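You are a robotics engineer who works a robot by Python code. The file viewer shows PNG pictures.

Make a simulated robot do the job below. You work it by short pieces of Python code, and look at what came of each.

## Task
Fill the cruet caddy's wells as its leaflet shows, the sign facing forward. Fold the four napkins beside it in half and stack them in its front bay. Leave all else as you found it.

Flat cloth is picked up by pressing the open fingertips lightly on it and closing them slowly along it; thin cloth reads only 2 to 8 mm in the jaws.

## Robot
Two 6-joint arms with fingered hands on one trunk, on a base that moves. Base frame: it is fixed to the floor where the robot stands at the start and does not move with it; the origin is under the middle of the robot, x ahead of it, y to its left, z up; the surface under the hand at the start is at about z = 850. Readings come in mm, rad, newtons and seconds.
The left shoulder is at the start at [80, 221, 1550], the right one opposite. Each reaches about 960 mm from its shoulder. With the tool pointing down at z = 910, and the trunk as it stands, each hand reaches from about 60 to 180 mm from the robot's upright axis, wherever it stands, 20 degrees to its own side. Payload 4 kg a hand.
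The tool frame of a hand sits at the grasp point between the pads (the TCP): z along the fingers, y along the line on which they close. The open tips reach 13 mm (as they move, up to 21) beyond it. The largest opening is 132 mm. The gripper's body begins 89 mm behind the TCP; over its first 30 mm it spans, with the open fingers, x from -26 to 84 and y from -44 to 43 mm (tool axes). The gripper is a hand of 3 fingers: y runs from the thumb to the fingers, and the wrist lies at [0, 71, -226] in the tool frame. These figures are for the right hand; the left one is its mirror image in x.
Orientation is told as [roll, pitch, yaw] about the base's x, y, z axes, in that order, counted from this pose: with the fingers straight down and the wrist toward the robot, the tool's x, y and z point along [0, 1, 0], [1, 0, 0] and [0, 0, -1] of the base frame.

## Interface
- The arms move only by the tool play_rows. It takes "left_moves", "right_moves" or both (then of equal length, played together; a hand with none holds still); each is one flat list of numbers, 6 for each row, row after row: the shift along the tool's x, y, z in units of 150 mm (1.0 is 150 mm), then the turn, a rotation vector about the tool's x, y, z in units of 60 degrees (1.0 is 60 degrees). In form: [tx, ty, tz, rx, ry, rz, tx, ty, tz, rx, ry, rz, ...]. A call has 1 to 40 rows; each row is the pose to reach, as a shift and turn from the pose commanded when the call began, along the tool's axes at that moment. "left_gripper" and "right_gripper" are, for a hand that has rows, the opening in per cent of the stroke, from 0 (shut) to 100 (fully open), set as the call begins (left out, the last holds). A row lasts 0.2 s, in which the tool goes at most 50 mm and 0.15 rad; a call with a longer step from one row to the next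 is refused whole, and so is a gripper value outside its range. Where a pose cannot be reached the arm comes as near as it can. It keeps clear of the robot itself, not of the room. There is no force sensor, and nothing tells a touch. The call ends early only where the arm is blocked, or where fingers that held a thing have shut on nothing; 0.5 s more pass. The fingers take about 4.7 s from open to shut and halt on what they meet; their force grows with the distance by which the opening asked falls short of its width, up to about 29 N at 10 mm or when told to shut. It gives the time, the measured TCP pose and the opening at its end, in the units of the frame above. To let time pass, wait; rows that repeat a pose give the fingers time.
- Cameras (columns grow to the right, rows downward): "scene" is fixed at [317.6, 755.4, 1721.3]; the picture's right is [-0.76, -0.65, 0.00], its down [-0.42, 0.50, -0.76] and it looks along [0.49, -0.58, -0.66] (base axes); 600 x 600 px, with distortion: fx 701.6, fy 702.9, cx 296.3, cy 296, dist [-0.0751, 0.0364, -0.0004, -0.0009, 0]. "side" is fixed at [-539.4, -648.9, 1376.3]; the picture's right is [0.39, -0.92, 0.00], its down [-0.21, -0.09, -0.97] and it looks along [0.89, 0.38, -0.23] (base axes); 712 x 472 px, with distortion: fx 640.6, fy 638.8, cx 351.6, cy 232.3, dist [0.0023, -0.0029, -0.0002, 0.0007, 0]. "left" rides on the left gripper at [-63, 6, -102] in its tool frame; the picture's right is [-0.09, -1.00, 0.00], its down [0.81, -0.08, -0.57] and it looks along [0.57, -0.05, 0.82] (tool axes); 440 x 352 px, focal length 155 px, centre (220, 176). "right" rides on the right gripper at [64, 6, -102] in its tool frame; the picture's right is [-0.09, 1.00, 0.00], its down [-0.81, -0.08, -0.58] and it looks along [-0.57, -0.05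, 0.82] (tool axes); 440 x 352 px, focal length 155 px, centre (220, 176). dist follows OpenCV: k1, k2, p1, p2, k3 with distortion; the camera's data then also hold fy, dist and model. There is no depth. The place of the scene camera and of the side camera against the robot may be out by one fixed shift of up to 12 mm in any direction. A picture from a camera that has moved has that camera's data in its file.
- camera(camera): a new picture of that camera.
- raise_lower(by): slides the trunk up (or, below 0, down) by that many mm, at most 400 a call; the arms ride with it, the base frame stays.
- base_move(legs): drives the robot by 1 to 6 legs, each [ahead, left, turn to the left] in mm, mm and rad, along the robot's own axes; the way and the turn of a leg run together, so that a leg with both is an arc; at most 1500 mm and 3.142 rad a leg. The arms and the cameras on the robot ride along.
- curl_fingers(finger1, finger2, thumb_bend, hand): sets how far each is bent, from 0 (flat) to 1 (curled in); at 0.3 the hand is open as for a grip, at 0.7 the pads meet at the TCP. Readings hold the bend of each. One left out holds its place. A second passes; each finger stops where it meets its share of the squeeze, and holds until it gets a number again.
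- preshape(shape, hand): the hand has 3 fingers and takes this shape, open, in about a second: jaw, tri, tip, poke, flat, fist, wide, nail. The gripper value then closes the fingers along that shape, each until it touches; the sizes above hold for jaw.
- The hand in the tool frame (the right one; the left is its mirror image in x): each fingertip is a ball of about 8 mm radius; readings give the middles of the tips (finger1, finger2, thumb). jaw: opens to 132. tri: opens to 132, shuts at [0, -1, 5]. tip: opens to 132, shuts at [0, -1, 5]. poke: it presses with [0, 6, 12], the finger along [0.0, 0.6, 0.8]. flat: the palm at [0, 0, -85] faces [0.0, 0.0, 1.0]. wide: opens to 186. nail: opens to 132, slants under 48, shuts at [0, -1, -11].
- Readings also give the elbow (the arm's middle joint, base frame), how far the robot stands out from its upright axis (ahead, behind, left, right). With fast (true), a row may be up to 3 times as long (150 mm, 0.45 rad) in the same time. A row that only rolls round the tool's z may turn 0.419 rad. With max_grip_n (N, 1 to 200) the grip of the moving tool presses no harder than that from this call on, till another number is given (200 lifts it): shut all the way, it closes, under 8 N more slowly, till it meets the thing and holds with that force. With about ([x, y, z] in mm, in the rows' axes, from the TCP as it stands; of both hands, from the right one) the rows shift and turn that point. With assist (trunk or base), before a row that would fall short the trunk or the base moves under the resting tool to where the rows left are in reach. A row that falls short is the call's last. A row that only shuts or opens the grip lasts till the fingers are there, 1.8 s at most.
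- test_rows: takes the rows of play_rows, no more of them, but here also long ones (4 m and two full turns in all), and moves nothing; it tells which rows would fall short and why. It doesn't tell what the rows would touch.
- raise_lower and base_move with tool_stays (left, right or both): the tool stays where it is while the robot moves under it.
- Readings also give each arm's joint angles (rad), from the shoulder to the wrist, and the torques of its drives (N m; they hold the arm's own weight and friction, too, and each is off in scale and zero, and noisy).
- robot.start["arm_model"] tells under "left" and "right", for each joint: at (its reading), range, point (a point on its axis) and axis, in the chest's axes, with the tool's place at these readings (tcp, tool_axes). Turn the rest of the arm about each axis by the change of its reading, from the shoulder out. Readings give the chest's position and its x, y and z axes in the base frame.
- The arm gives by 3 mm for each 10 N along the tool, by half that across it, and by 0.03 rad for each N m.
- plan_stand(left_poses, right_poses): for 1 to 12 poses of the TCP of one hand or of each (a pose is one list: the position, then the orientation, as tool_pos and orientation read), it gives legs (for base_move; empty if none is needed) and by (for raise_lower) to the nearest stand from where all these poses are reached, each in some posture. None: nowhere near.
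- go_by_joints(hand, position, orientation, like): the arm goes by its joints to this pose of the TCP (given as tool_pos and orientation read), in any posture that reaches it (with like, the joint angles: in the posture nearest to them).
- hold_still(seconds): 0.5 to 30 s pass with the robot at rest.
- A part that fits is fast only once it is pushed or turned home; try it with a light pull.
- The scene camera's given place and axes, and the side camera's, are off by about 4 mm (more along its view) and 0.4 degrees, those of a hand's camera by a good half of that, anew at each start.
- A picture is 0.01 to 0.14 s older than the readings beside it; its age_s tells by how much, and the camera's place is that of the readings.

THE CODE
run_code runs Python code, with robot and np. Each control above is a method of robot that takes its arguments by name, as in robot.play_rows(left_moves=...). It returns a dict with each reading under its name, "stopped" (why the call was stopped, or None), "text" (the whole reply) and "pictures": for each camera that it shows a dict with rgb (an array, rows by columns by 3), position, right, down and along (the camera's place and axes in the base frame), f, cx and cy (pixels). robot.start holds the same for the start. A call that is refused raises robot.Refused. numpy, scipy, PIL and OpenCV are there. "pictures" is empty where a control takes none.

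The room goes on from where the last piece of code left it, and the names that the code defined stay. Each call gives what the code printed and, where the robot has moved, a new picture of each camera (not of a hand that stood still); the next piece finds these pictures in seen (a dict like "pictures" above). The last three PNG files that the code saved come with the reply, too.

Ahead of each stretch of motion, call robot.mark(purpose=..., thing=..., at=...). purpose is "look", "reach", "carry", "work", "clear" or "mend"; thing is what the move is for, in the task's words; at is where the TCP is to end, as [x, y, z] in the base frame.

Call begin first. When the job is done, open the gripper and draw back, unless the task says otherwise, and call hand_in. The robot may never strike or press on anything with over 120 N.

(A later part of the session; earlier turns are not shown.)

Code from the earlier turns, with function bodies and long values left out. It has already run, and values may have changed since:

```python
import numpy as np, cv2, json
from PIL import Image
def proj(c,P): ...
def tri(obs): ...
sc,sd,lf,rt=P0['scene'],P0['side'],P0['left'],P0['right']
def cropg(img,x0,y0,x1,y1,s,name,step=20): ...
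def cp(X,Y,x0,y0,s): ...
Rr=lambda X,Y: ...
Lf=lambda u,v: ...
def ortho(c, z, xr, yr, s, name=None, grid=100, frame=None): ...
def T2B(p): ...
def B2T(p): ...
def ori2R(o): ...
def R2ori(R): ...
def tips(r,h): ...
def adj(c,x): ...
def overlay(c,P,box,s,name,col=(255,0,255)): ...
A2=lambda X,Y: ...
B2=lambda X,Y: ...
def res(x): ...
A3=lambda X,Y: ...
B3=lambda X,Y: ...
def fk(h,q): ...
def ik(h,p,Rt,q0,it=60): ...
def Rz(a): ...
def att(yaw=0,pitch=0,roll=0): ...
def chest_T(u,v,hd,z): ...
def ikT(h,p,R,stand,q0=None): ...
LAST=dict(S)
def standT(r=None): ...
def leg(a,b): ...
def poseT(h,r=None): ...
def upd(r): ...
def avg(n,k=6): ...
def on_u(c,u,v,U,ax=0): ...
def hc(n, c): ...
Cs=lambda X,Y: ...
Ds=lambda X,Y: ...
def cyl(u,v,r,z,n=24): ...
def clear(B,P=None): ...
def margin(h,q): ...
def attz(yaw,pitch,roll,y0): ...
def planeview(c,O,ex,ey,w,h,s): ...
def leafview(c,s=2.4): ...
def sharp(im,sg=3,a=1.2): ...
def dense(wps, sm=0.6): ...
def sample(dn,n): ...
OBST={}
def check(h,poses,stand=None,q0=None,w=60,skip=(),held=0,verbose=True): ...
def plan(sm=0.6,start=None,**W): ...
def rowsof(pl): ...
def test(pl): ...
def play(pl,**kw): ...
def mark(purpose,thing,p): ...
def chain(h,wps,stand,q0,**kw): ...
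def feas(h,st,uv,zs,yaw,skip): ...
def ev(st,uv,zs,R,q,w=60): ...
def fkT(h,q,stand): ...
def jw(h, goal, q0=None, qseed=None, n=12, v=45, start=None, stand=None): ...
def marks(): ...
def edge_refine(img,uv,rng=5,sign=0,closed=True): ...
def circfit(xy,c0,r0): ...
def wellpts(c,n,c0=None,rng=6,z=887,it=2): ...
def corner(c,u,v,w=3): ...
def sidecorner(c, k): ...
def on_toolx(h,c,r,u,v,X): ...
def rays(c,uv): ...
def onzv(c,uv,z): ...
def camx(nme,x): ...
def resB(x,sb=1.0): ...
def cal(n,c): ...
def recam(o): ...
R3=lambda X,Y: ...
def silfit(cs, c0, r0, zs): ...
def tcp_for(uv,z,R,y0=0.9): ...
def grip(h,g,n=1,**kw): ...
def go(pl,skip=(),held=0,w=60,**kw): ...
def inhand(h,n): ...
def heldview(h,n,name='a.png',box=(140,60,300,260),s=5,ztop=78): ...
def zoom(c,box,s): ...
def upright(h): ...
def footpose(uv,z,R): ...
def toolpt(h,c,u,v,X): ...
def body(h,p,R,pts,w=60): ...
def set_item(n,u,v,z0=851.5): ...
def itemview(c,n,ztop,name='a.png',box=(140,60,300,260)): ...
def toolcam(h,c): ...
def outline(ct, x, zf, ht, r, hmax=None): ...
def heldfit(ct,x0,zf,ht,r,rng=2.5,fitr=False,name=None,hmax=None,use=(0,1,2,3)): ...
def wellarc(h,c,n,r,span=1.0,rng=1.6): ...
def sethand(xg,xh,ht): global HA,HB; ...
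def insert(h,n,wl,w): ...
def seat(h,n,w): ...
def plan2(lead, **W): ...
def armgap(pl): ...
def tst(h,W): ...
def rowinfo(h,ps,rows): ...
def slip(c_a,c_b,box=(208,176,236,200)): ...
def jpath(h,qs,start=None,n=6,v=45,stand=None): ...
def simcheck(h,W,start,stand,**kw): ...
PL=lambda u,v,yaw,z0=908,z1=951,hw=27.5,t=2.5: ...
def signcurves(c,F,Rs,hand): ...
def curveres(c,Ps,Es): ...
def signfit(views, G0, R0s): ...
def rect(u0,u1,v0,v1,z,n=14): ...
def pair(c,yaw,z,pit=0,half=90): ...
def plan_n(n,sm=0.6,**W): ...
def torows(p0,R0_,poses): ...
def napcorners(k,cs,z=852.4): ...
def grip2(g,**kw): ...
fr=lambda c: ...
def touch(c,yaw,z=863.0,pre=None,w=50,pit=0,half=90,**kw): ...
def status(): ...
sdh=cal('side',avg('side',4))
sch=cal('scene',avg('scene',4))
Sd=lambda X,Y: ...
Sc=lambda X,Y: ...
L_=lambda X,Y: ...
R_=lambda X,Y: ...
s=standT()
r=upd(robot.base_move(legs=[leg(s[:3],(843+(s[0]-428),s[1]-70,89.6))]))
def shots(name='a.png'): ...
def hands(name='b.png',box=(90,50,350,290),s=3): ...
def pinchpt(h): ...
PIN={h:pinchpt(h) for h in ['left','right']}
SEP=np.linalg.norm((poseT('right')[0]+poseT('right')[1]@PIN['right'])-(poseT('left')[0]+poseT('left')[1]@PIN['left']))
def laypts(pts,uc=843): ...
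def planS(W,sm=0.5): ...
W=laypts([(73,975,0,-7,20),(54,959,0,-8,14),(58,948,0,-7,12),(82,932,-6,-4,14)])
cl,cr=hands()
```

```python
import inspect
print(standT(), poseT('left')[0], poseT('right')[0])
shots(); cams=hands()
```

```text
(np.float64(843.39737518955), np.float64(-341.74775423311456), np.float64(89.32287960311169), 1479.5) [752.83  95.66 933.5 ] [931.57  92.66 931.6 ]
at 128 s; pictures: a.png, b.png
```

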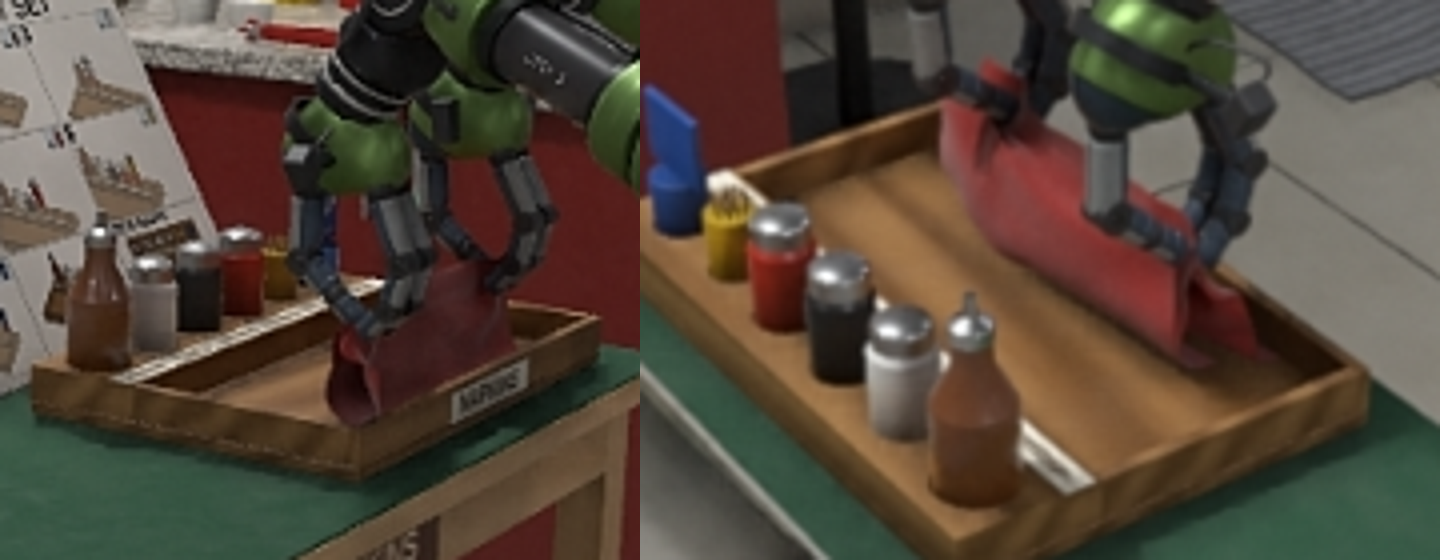

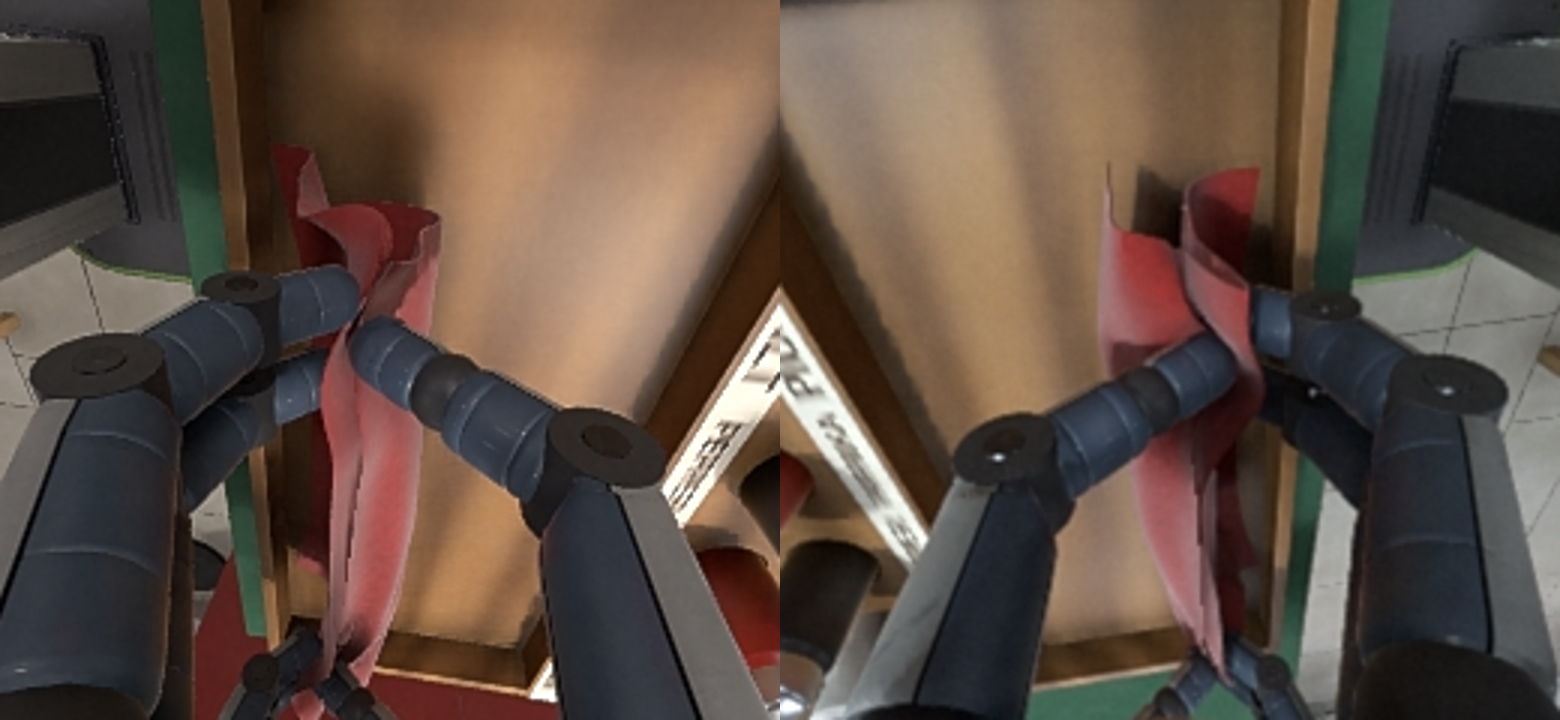

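```python
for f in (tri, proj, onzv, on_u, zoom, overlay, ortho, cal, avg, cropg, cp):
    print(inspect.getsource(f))
sc=cal('scene',avg('scene',6)); sd=cal('side',avg('side',6))
Image.fromarray(zoom(sc,(230,115,340,215),10)).save('a.png')
Image.fromarray(zoom(sd,(430,205,520,285),12)).save('b.png')
```

```text
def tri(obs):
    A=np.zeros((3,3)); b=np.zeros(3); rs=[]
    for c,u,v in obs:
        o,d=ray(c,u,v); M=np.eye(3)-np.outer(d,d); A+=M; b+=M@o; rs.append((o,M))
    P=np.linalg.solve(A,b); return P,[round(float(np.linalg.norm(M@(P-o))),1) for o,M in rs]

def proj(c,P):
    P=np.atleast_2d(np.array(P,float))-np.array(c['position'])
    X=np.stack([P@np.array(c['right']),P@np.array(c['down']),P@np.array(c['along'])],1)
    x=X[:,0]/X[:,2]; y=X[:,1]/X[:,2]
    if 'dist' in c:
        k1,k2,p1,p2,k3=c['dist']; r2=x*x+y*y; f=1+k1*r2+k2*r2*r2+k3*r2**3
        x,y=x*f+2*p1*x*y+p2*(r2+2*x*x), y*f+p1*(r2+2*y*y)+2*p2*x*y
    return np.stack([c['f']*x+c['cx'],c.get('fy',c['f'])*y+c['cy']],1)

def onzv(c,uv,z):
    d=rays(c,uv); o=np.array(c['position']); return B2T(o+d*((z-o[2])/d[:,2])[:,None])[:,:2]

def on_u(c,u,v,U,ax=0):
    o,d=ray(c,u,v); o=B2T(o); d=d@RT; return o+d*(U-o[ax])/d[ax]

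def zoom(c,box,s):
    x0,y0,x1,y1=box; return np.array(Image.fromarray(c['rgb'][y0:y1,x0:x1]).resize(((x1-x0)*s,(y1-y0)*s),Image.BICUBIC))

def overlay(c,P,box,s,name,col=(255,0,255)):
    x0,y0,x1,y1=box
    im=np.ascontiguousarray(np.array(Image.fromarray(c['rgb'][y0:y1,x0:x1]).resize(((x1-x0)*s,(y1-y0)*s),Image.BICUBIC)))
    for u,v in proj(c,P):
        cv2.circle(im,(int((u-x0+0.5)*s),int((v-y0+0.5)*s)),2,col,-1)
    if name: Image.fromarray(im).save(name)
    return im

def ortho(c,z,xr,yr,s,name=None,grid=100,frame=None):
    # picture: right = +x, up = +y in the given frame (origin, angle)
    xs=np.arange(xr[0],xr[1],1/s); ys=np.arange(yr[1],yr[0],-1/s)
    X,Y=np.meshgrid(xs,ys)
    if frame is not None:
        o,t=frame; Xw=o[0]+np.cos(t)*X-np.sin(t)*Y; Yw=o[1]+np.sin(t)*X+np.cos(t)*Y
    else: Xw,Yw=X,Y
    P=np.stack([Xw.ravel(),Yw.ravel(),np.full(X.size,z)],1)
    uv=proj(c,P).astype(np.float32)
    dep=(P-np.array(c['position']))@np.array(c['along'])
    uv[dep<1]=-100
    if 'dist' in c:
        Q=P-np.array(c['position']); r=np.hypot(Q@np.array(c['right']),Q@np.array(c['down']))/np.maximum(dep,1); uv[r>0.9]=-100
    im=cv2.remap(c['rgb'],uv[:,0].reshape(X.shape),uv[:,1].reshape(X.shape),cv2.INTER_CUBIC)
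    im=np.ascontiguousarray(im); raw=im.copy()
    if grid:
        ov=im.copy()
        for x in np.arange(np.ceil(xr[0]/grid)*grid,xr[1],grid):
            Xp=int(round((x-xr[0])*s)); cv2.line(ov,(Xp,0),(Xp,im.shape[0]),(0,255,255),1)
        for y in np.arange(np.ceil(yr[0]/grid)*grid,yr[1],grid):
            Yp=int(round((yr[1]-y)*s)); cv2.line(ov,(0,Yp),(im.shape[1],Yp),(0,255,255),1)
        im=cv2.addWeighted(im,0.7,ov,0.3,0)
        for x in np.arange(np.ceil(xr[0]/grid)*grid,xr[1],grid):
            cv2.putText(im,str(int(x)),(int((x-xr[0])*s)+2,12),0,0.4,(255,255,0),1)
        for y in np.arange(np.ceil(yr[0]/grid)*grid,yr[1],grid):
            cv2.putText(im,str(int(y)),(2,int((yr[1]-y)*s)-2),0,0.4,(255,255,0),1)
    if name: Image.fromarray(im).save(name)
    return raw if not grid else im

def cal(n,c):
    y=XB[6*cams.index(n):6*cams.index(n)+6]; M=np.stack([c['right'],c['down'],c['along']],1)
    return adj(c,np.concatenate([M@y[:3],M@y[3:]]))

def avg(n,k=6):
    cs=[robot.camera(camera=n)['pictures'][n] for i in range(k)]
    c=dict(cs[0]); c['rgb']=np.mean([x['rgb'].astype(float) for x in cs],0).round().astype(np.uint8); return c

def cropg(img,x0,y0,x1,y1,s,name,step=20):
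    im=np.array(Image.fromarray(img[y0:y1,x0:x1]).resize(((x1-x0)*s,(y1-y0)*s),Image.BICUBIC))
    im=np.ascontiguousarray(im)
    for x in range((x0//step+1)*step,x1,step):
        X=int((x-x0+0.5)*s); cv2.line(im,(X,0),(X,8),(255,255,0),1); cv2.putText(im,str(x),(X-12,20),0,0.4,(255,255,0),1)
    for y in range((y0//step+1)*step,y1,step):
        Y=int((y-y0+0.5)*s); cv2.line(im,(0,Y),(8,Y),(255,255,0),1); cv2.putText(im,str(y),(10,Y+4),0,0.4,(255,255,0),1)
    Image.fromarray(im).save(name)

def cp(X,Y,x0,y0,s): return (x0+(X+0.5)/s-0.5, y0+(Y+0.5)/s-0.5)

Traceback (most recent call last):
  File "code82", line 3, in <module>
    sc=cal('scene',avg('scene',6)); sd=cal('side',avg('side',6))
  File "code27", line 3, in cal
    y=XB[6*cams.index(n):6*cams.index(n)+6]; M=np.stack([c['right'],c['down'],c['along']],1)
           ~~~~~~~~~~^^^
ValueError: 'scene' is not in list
at 128 s; pictures: none, as the robot has not moved
```

```python
cams=['scene','side','left','right']
sc=cal('scene',avg('scene',6)); sd=cal('side',avg('side',6)); hc=hands('c.png',box=(150,80,290,200),s=6)
Image.fromarray(zoom(sc,(230,115,340,215),10)).save('a.png')
Image.fromarray(zoom(sd,(430,205,520,285),12)).save('b.png')
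```

```text
at 128 s; pictures: c.png, a.png, b.png
```

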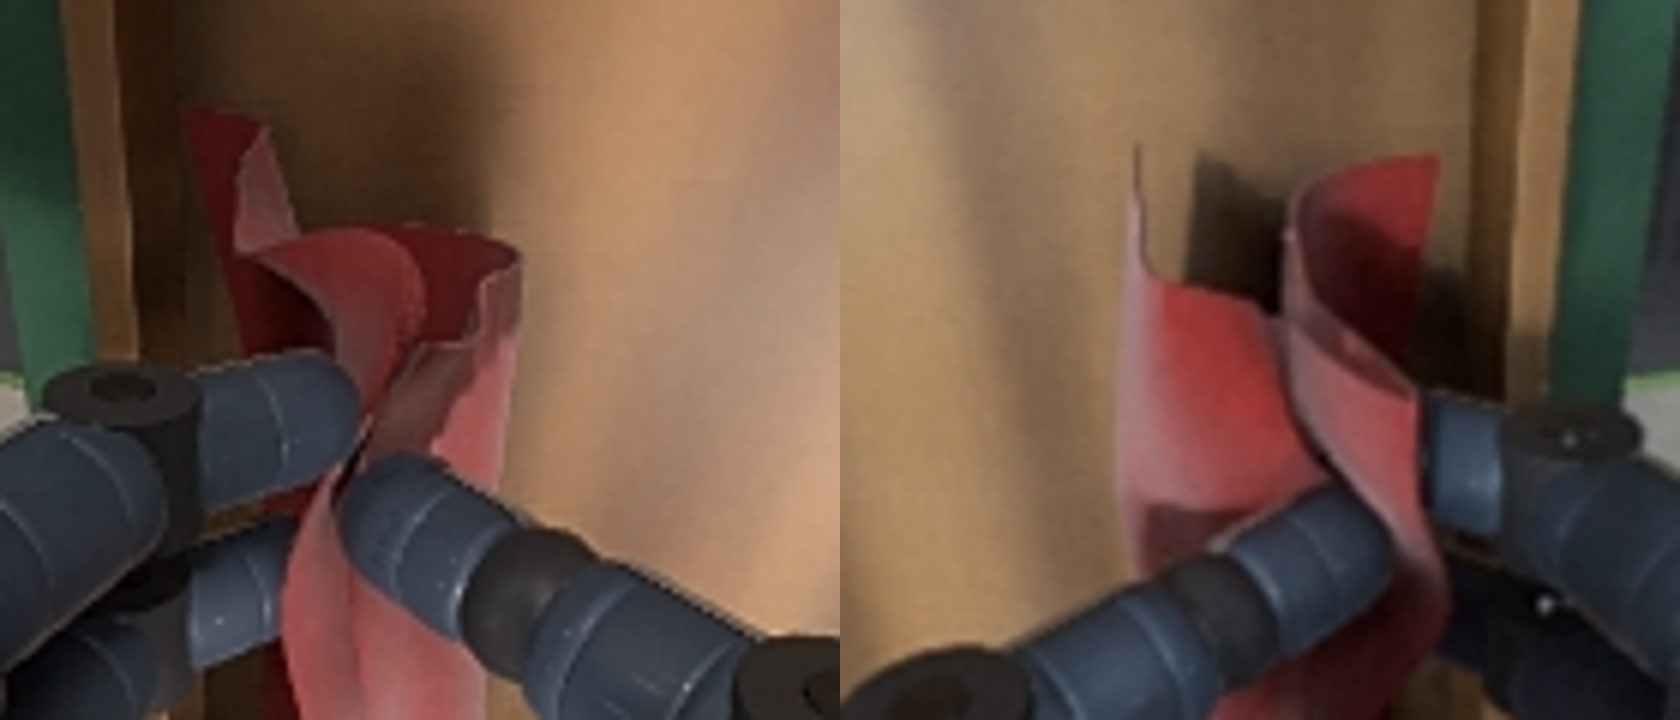

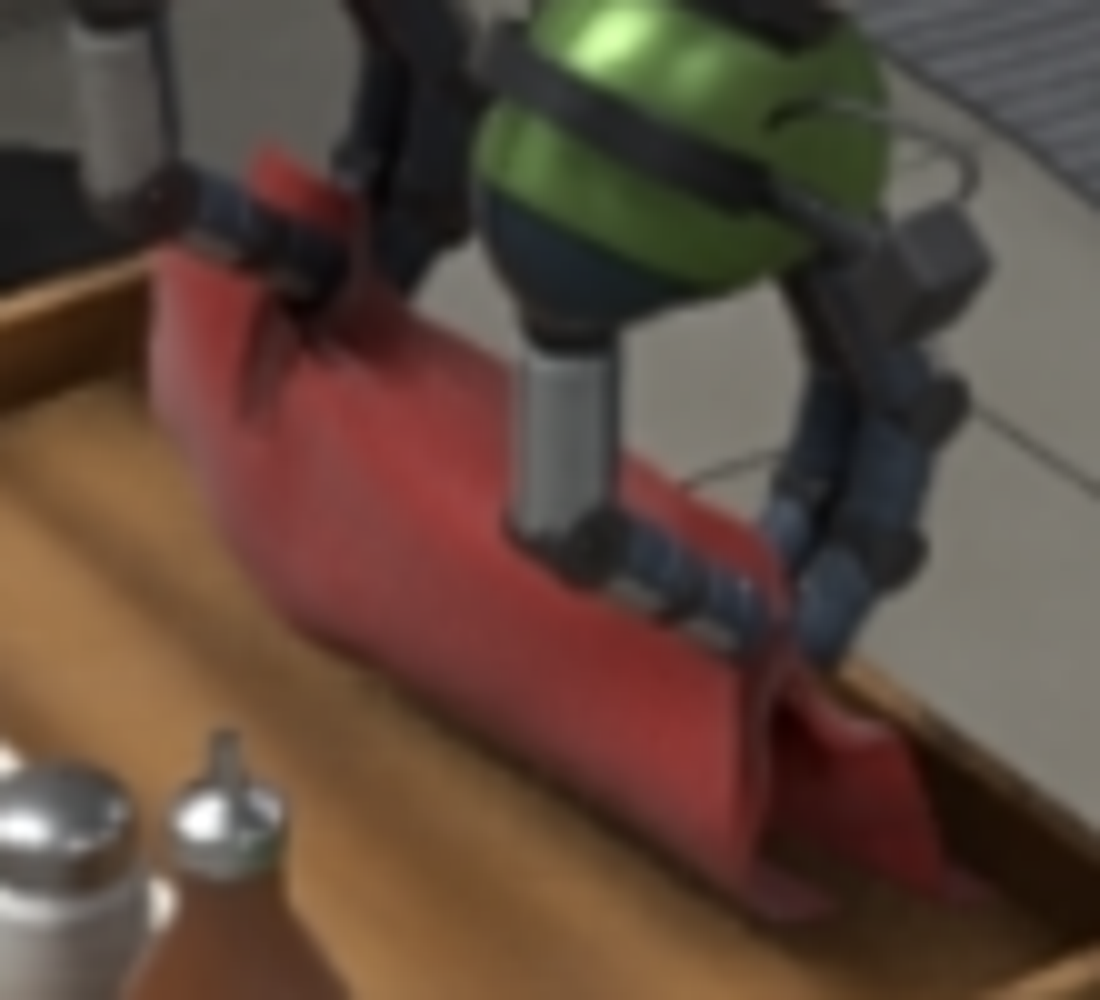

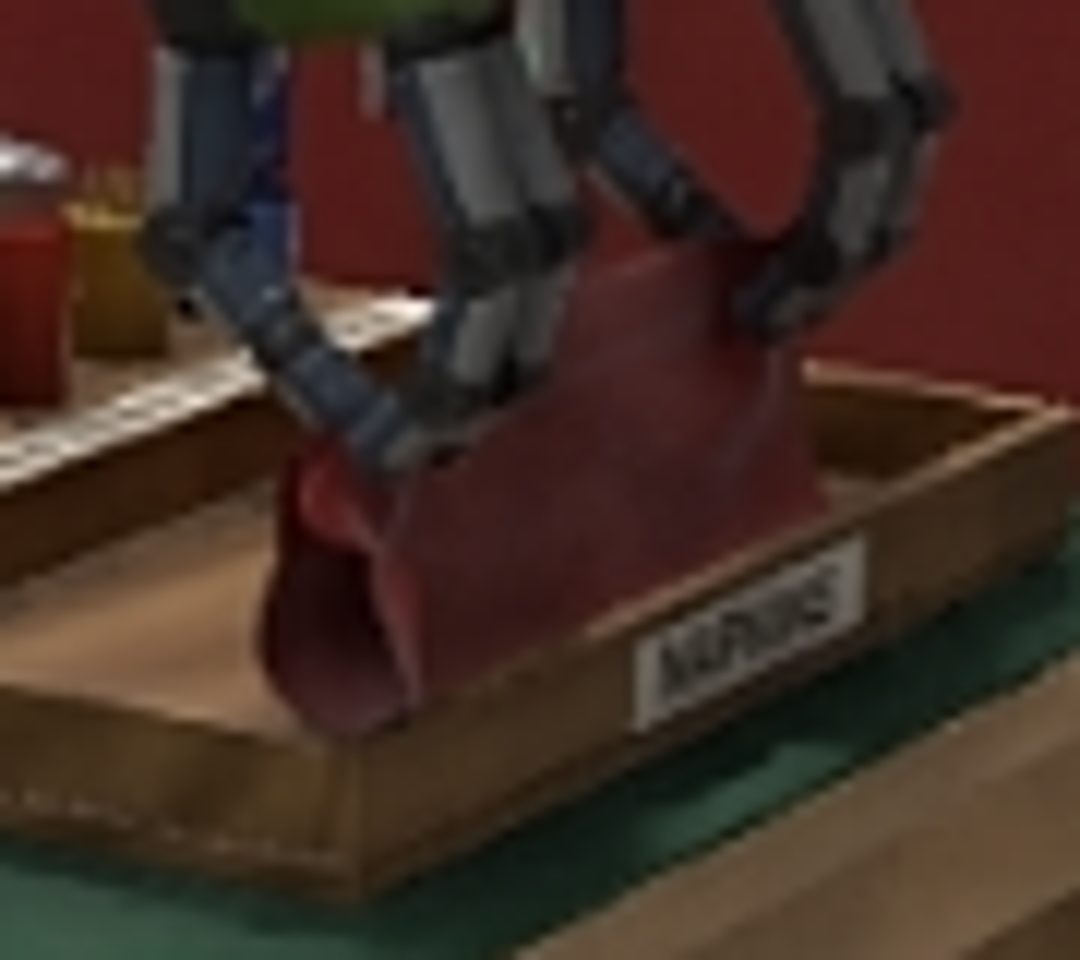

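```python
p=cp(1137-840,145,150,80,6)
P=[np.array([*onzv(hc[1],np.array([p]),z)[0],z]) for z in range(858,930,6)]
for q in P: print(q.round(1), ((proj(sc,T2B(q))[0]-[230,115]+0.5)*10).round())
overlay(sc,np.array([T2B(q) for q in P]),(230,115,340,215),10,'a.png')
for nm,X,Y,c,x0 in [('near R corner',1438,157,hc[1],840),('near L corner',185,107,hc[0],0),('shadow',1200,153,hc[1],840)]:
    print(nm,onzv(c,np.array([cp(X-x0,Y,150,80,6)]),859))
for X,Y in [(300,630),(400,680),(770,915),(835,905),(990,890)]: print(onzv(sc,np.array([cp(X,Y,230,115,10)]),859))
```

```text
[971.7 103.  858. ] [158. 509.]
[972.7 102.8 864. ] [155. 485.]
[973.7 102.6 870. ] [153. 461.]
[974.7 102.4 876. ] [150. 437.]
[975.7 102.2 882. ] [147. 412.]
[976.7 102.  888. ] [145. 388.]
[977.6 101.8 894. ] [142. 363.]
[978.6 101.6 900. ] [139. 339.]
[979.6 101.4 906. ] [137. 314.]
[980.6 101.2 912. ] [134. 289.]
[981.6 100.9 918. ] [131. 264.]
[982.6 100.7 924. ] [128. 239.]
near R corner [[963.84  48.96]]
near L corner [[721.16  43.34]]
shadow [[969.37  92.13]]
[[904.61 106.35]]
[[873.06  99.63]]
[[745.91  87.54]]
[[740.84  73.6 ]]
[[725.89  42.27]]
at 128 s; pictures: a.png
```

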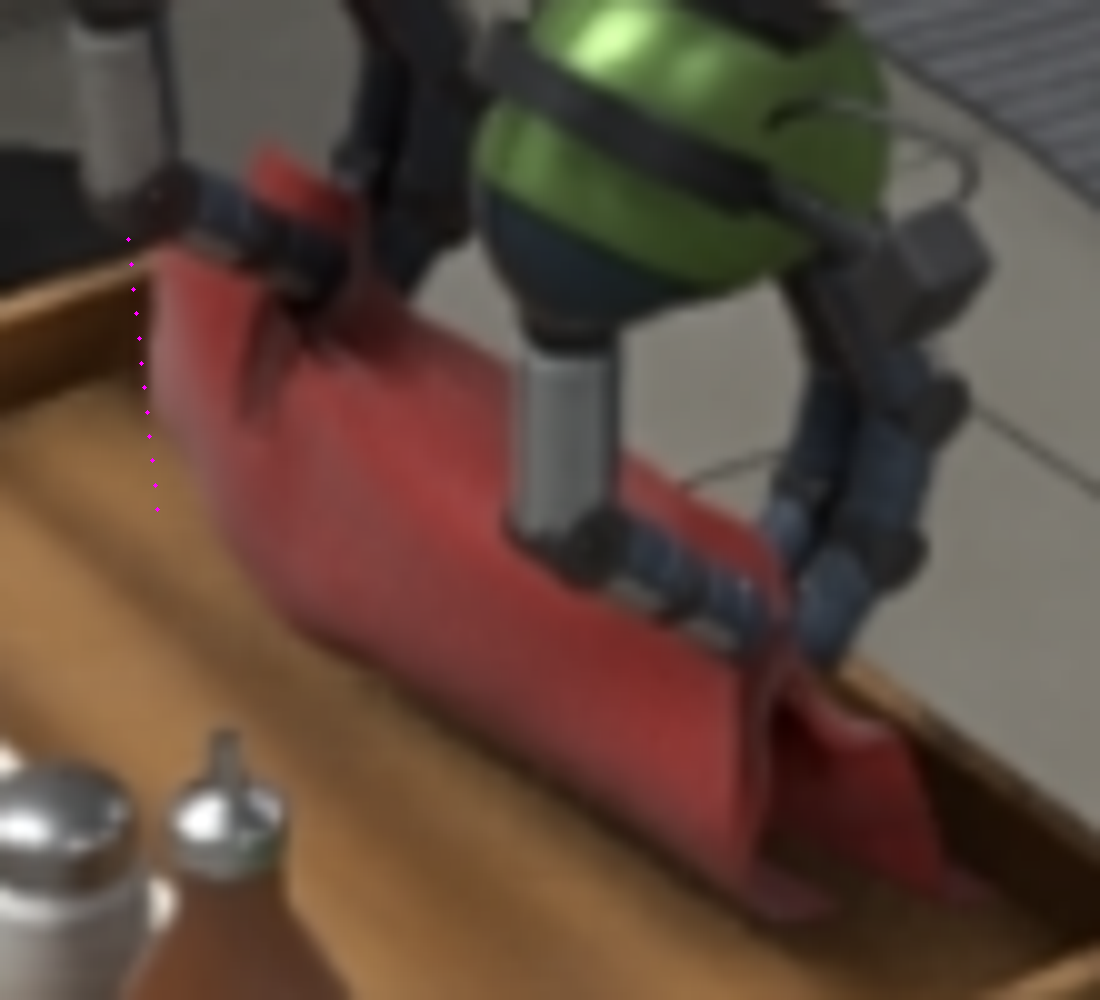

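```python
W=laypts([(112,910,-12,-2,12)])
mark('work','red napkin',W['right'][-1][0])
r=go(planS(W),w=10)
print(poseT('left')[0],poseT('right')[0],r['left_width'],r['right_width'])
shots(); hc=hands()
```

```text
left {'err': 0.04, 'margin': 0.21, 'leaf': 172.07, 'items': 54.73, 'jump': 0.06} salt q [-0.34  0.    0.    1.8  -0.16 -1.34 -2.79] elbow [ 637. -220. 1105.]
right {'err': 0.0, 'margin': 0.21, 'leaf': 169.59, 'items': 55.15, 'jump': 0.06} picks q [-0.36  0.02  0.    1.77 -0.16 -1.33 -2.79] elbow [1050. -218. 1106.]
left 5 rows; at [753.2 123.6 910. ] err [-0.1 -0.1 -0.3] rot [ 0.08 -0.11 -0.28] w 9.2
right 5 rows; at [932.7 125.8 907.8] err [ 0.   0.5 -0. ] rot [ 0.03 -0.   -0.13] w 8.8
[753.19 123.63 910.  ] [932.68 125.77 907.8 ] 9.2 8.8
at 130 s; pictures: scene, right, left, side, a.png, b.png
```

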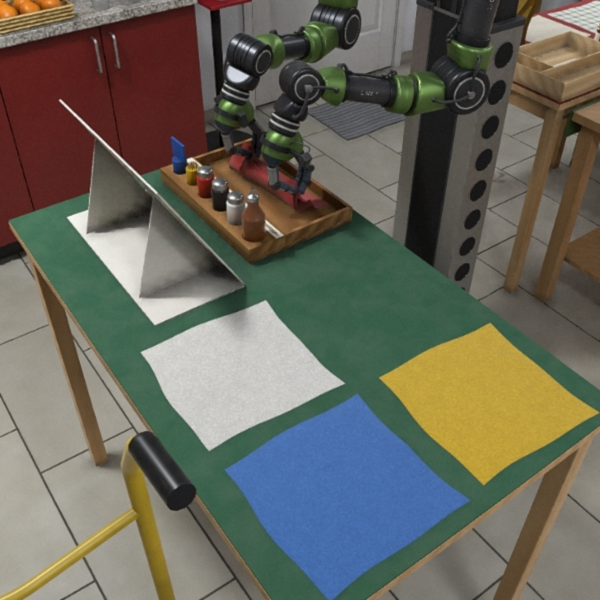

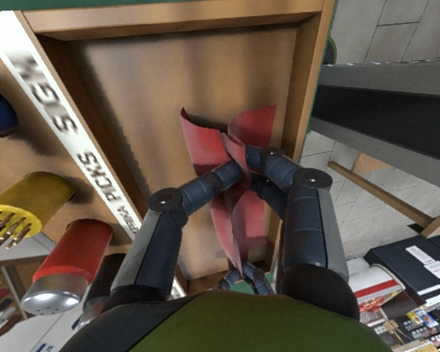

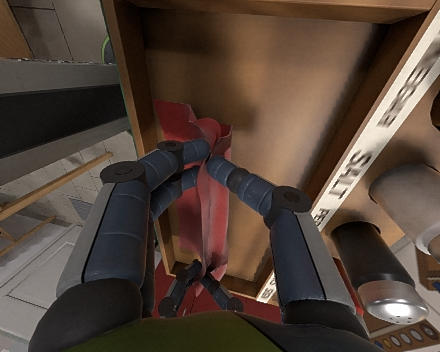

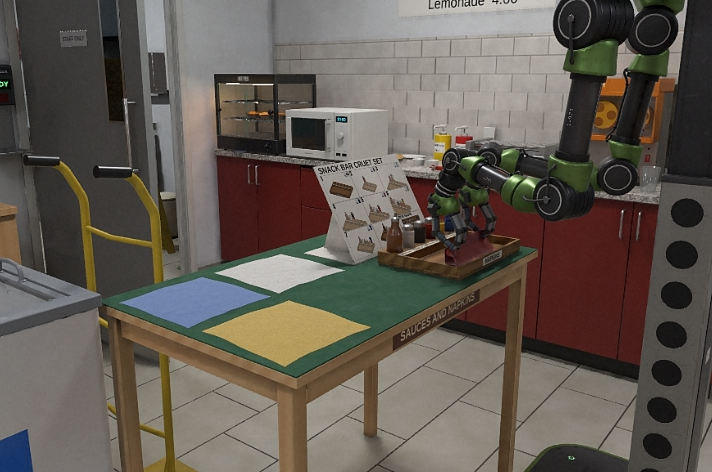

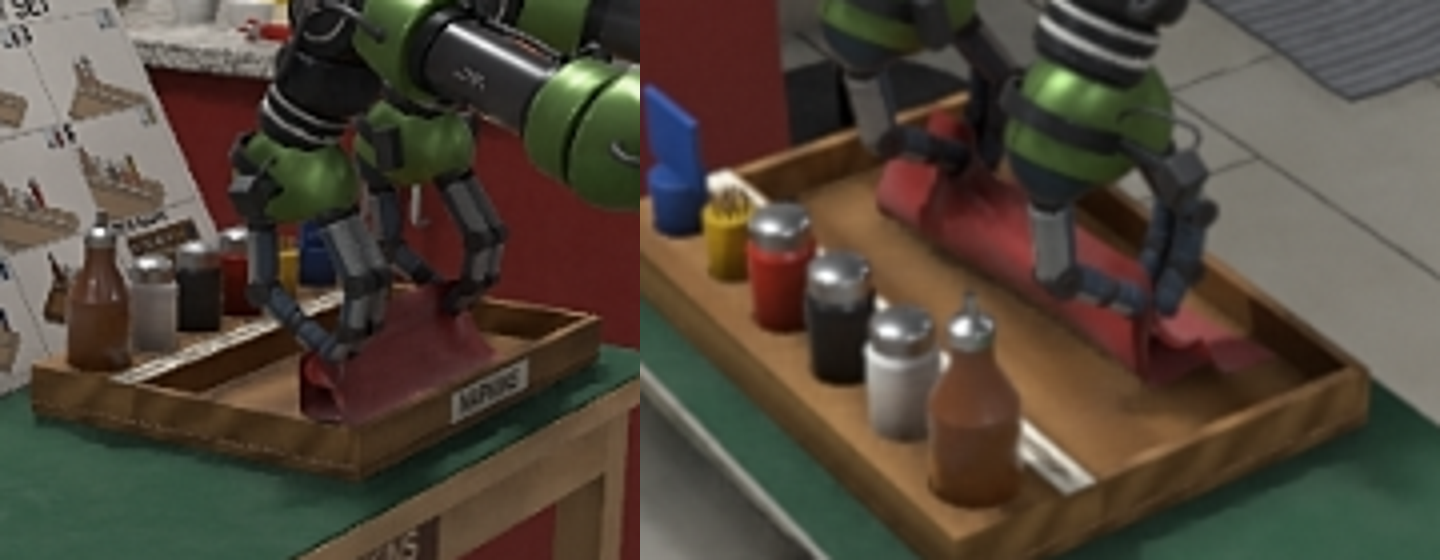

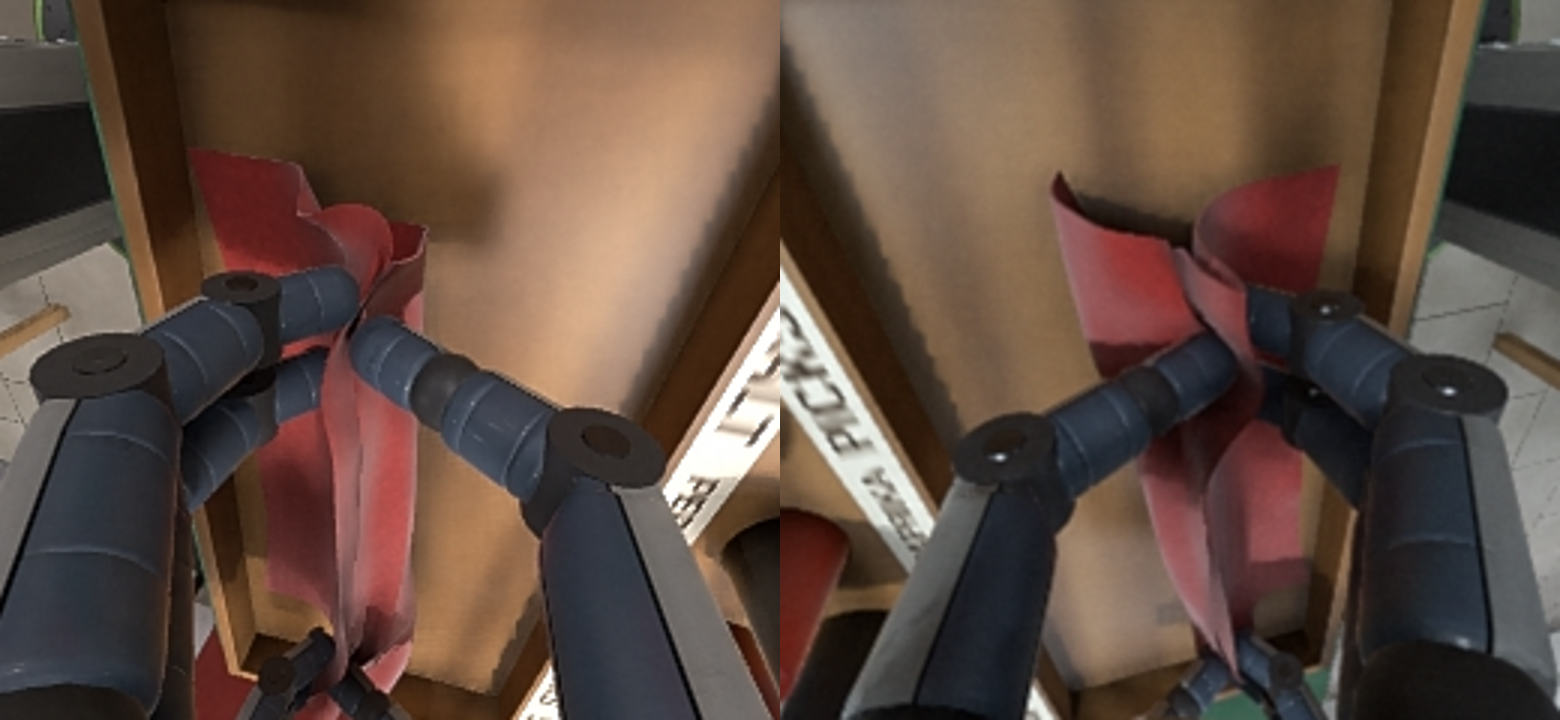

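```python
sc=cal('scene',avg('scene',6)); sd=cal('side',avg('side',6)); hc=hands('c.png',box=(150,80,290,200),s=6)
p=cp(1060-780,172,90,50,3)
P=[np.array([*onzv(hc[1],np.array([p]),z)[0],z]) for z in range(858,900,6)]
for q in P: print(q.round(1))
overlay(sc,np.array([T2B(q) for q in P]),(220,125,340,225),10,'a.png')
Image.fromarray(zoom(sd,(430,205,520,285),12)).save('b.png')
```

```text
[975.9 144.5 858. ]
[977.  144.3 864. ]
[978.  144.2 870. ]
[979. 144. 876.]
[980.  143.9 882. ]
[981.1 143.8 888. ]
[982.1 143.6 894. ]
at 130 s; pictures: c.png, a.png, b.png
```

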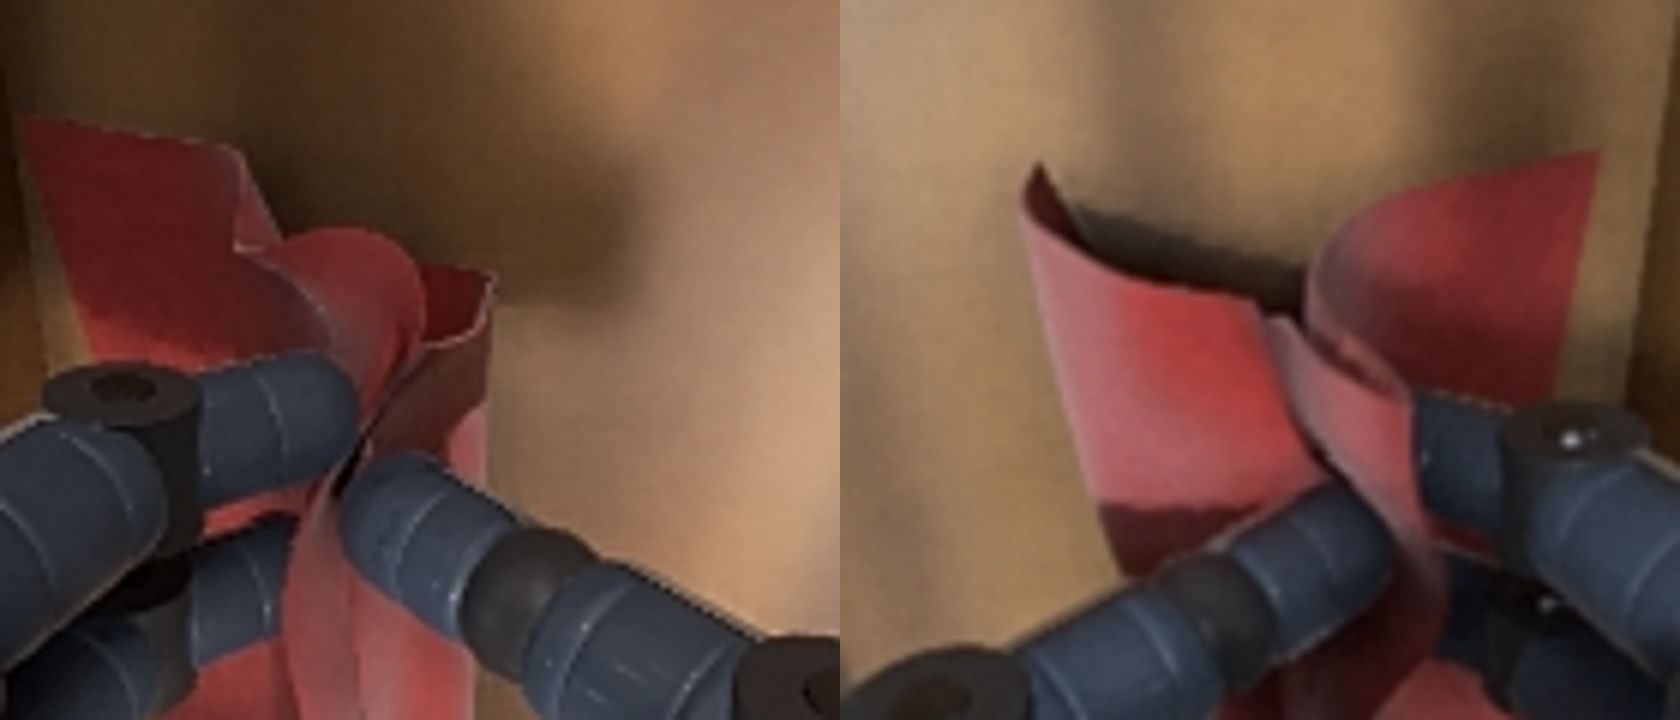

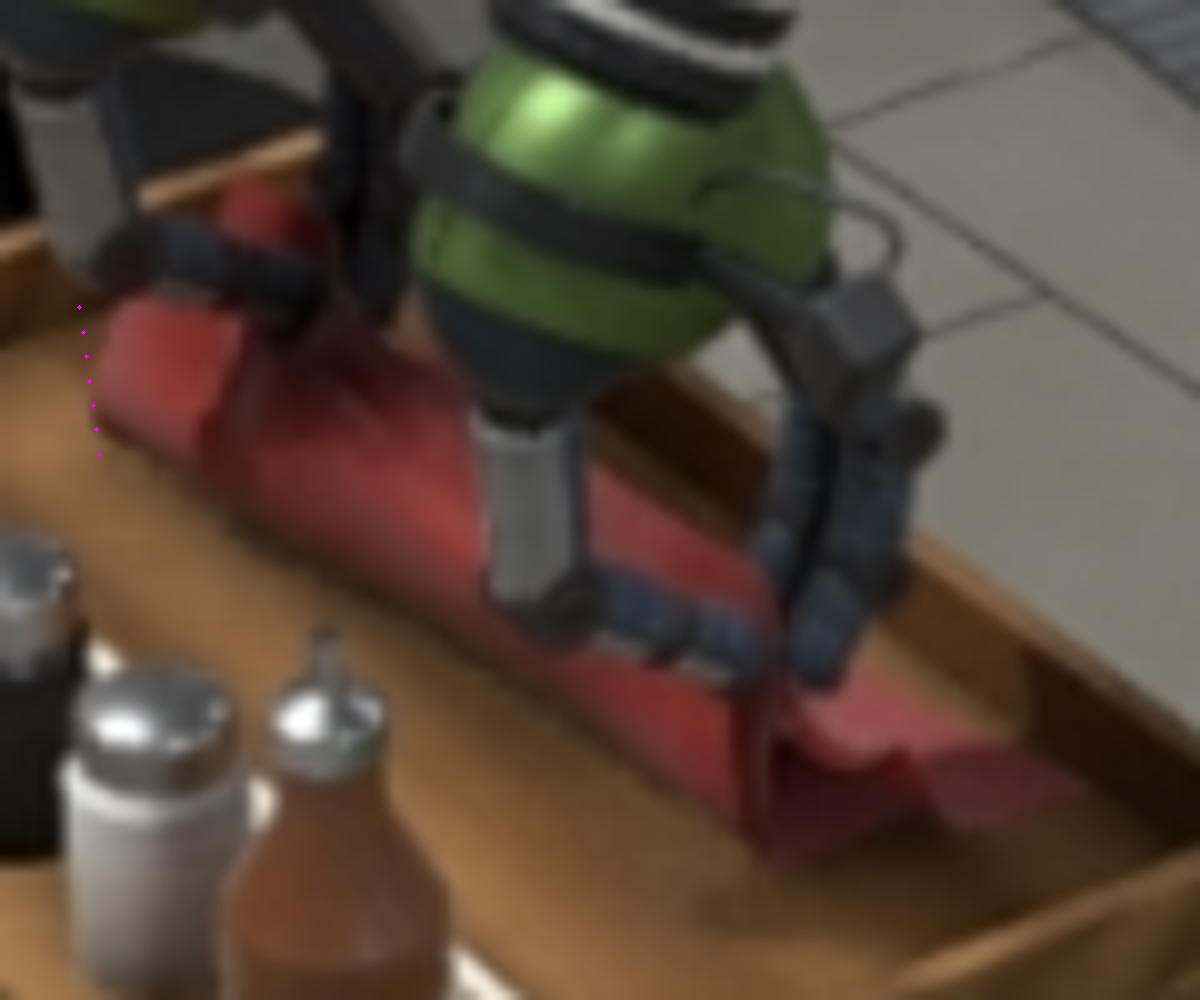

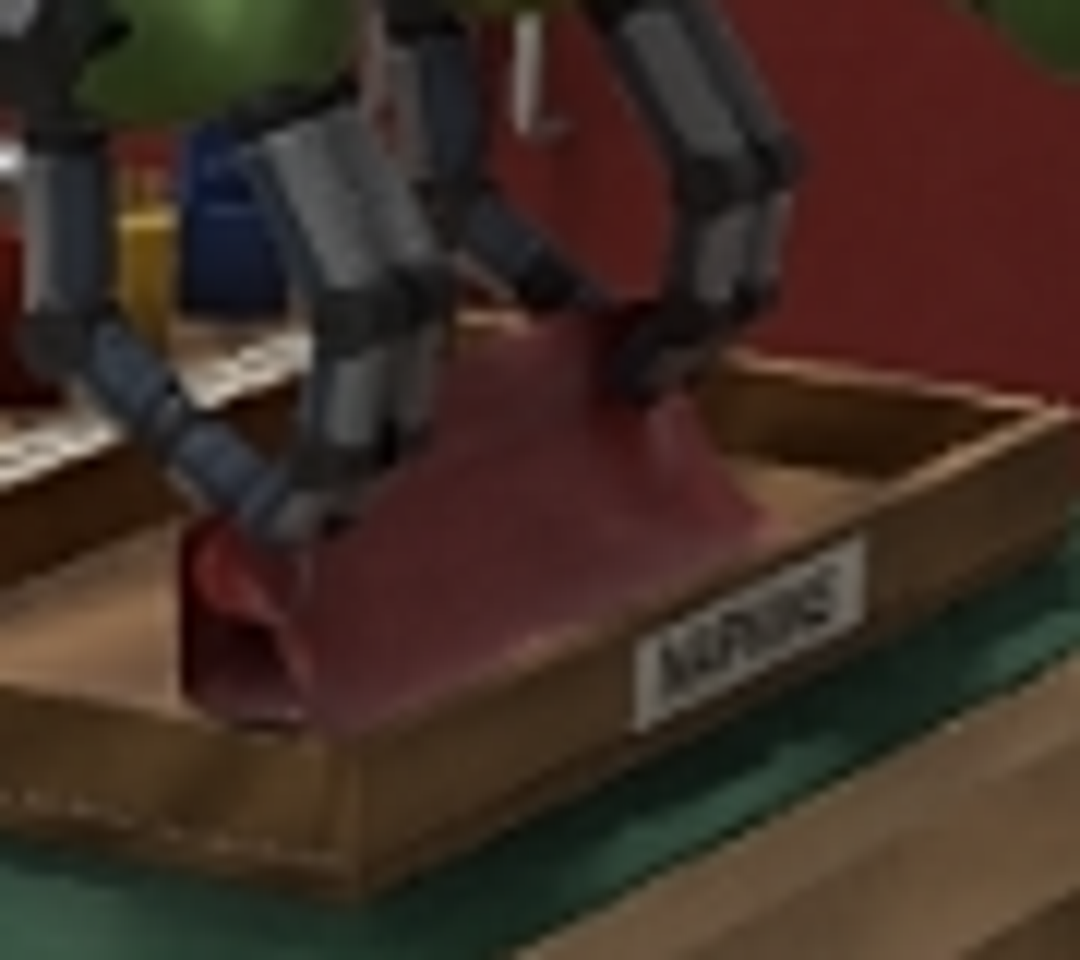

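```python
for pts in ([(150,896,-14,0,12)],[(165,890,-14,0,12)],[(175,890,-10,0,12)],[(185,892,-5,0,12)]):
    pl=planS(laypts(pts))
    for h in pl:
        try: check(h,pl[h],w=10)
        except Exception as e: print('X',e)
```

```text
left {'err': 0.03, 'margin': 0.18, 'leaf': 131.62, 'items': 15.91, 'jump': 0.05} salt q [-0.3   0.11  0.    1.63 -0.14 -1.31 -2.82] elbow [ 648. -181. 1112.]
right {'err': 0.05, 'margin': 0.18, 'leaf': 125.63, 'items': 11.63, 'jump': 0.05} picks q [-0.32  0.14  0.    1.58 -0.14 -1.29 -2.82] elbow [1038. -176. 1114.]
left {'err': 0.02, 'margin': 0.17, 'leaf': 115.67, 'items': 2.68, 'jump': 0.04} salt q [-0.29  0.15  0.    1.56 -0.14 -1.28 -2.83] elbow [ 651. -168. 1115.]
right {'err': 0.04, 'margin': 0.17, 'leaf': 109.69, 'items': -2.66, 'jump': 0.05} picks q [-0.31  0.18  0.    1.52 -0.14 -1.26 -2.83] elbow [1035. -162. 1118.]
left {'err': 0.02, 'margin': 0.18, 'leaf': 111.46, 'items': -5.75, 'jump': 0.03} salt q [-0.29  0.13  0.    1.58 -0.16 -1.22 -2.82] elbow [ 650. -174. 1113.]
right {'err': 0.03, 'margin': 0.19, 'leaf': 105.52, 'items': -10.28, 'jump': 0.04} picks q [-0.32  0.16  0.    1.54 -0.16 -1.2  -2.82] elbow [1036. -168. 1116.]
left {'err': 0.02, 'margin': 0.2, 'leaf': 109.65, 'items': -8.91, 'jump': 0.03} salt q [-0.3   0.1   0.    1.61 -0.19 -1.14 -2.8 ] elbow [ 647. -183. 1111.]
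right {'err': 0.03, 'margin': 0.2, 'leaf': 103.8, 'items': -8.97, 'jump': 0.03} picks q [-0.32  0.13  0.    1.57 -0.2  -1.13 -2.8 ] elbow [1038. -178. 1114.]
at 130 s; pictures: none, as the robot has not moved
```

```python
P,res=tri([(sd,*cp(55,335,430,205,12)),(sc,*cp(535,590,220,125,10))]); P=B2T(P); p,R=poseT('left'); print(P,res,R.T@(P-p))
P,res=tri([(sd,*cp(68,150,430,205,12)),(sc,*cp(527,425,220,125,10))]); P=B2T(P); print(P,res,R.T@(P-p))
print(LAST['left_fingertips'],LAST['right_fingertips'],LAST['left_bend'],LAST['right_bend'])
for n,Q in OBST.items(): print(n,np.min(Q,0).round(),np.max(Q,0).round())
```

```text
[750.76 170.65 942.47] [1.0, 1.0] [ -2.6  -39.29 -41.49]
[751.74 170.89 984.09] [1.7, 1.7] [ -1.54 -30.93 -82.25]
[[-11.9, 15.8, 4.7], [12.1, 18.6, 3.4], [0.4, 1.8, 0.6]] [[12.0, 19.8, 3.0], [-12.5, 21.7, 4.0], [-0.3, 10.0, -1.4]] [0.65, 0.64, 0.74] [0.63, 0.63, 0.71]
vinegar [666. 240. 883.] [710. 284. 997.]
salt [735. 244. 883.] [771. 280. 950.]
pepper [799. 242. 883.] [835. 278. 950.]
paprika [860. 243. 883.] [896. 279. 950.]
picks [922. 245. 883.] [952. 275. 939.]
sign [969. 244. 883.] [1025.  276.  963.]
at 130 s; pictures: none, as the robot has not moved
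```

```python
W=laypts([(152,896,-13,-2,12)])
mark('work','red napkin',W['right'][-1][0])
r=go(planS(W),w=10)
print(poseT('left')[0],poseT('right')[0],r['left_width'],r['right_width'])
shots(); hc=hands()
```

```text
left {'err': 0.03, 'margin': 0.18, 'leaf': 129.31, 'items': 12.5, 'jump': 0.05} salt q [-0.3   0.11  0.    1.63 -0.14 -1.29 -2.82] elbow [ 648. -181. 1112.]
right {'err': 0.04, 'margin': 0.18, 'leaf': 126.76, 'items': 12.37, 'jump': 0.05} picks q [-0.33  0.13  0.    1.6  -0.15 -1.28 -2.82] elbow [1039. -180. 1113.]
left 5 rows; at [753.3 164.2 895.9] err [-0.   0.5 -0.2] rot [-0.41  0.11  0.25] w 9.2
right 5 rows; at [932.2 165.8 892.8] err [-0.5  0.6 -0.8] rot [-0.12 -0.11  0.3 ] w 8.8
[753.31 164.23 895.9 ] [932.23 165.82 892.8 ] 9.2 8.8
at 131 s; pictures: scene, right, left, side, a.png, b.png
```

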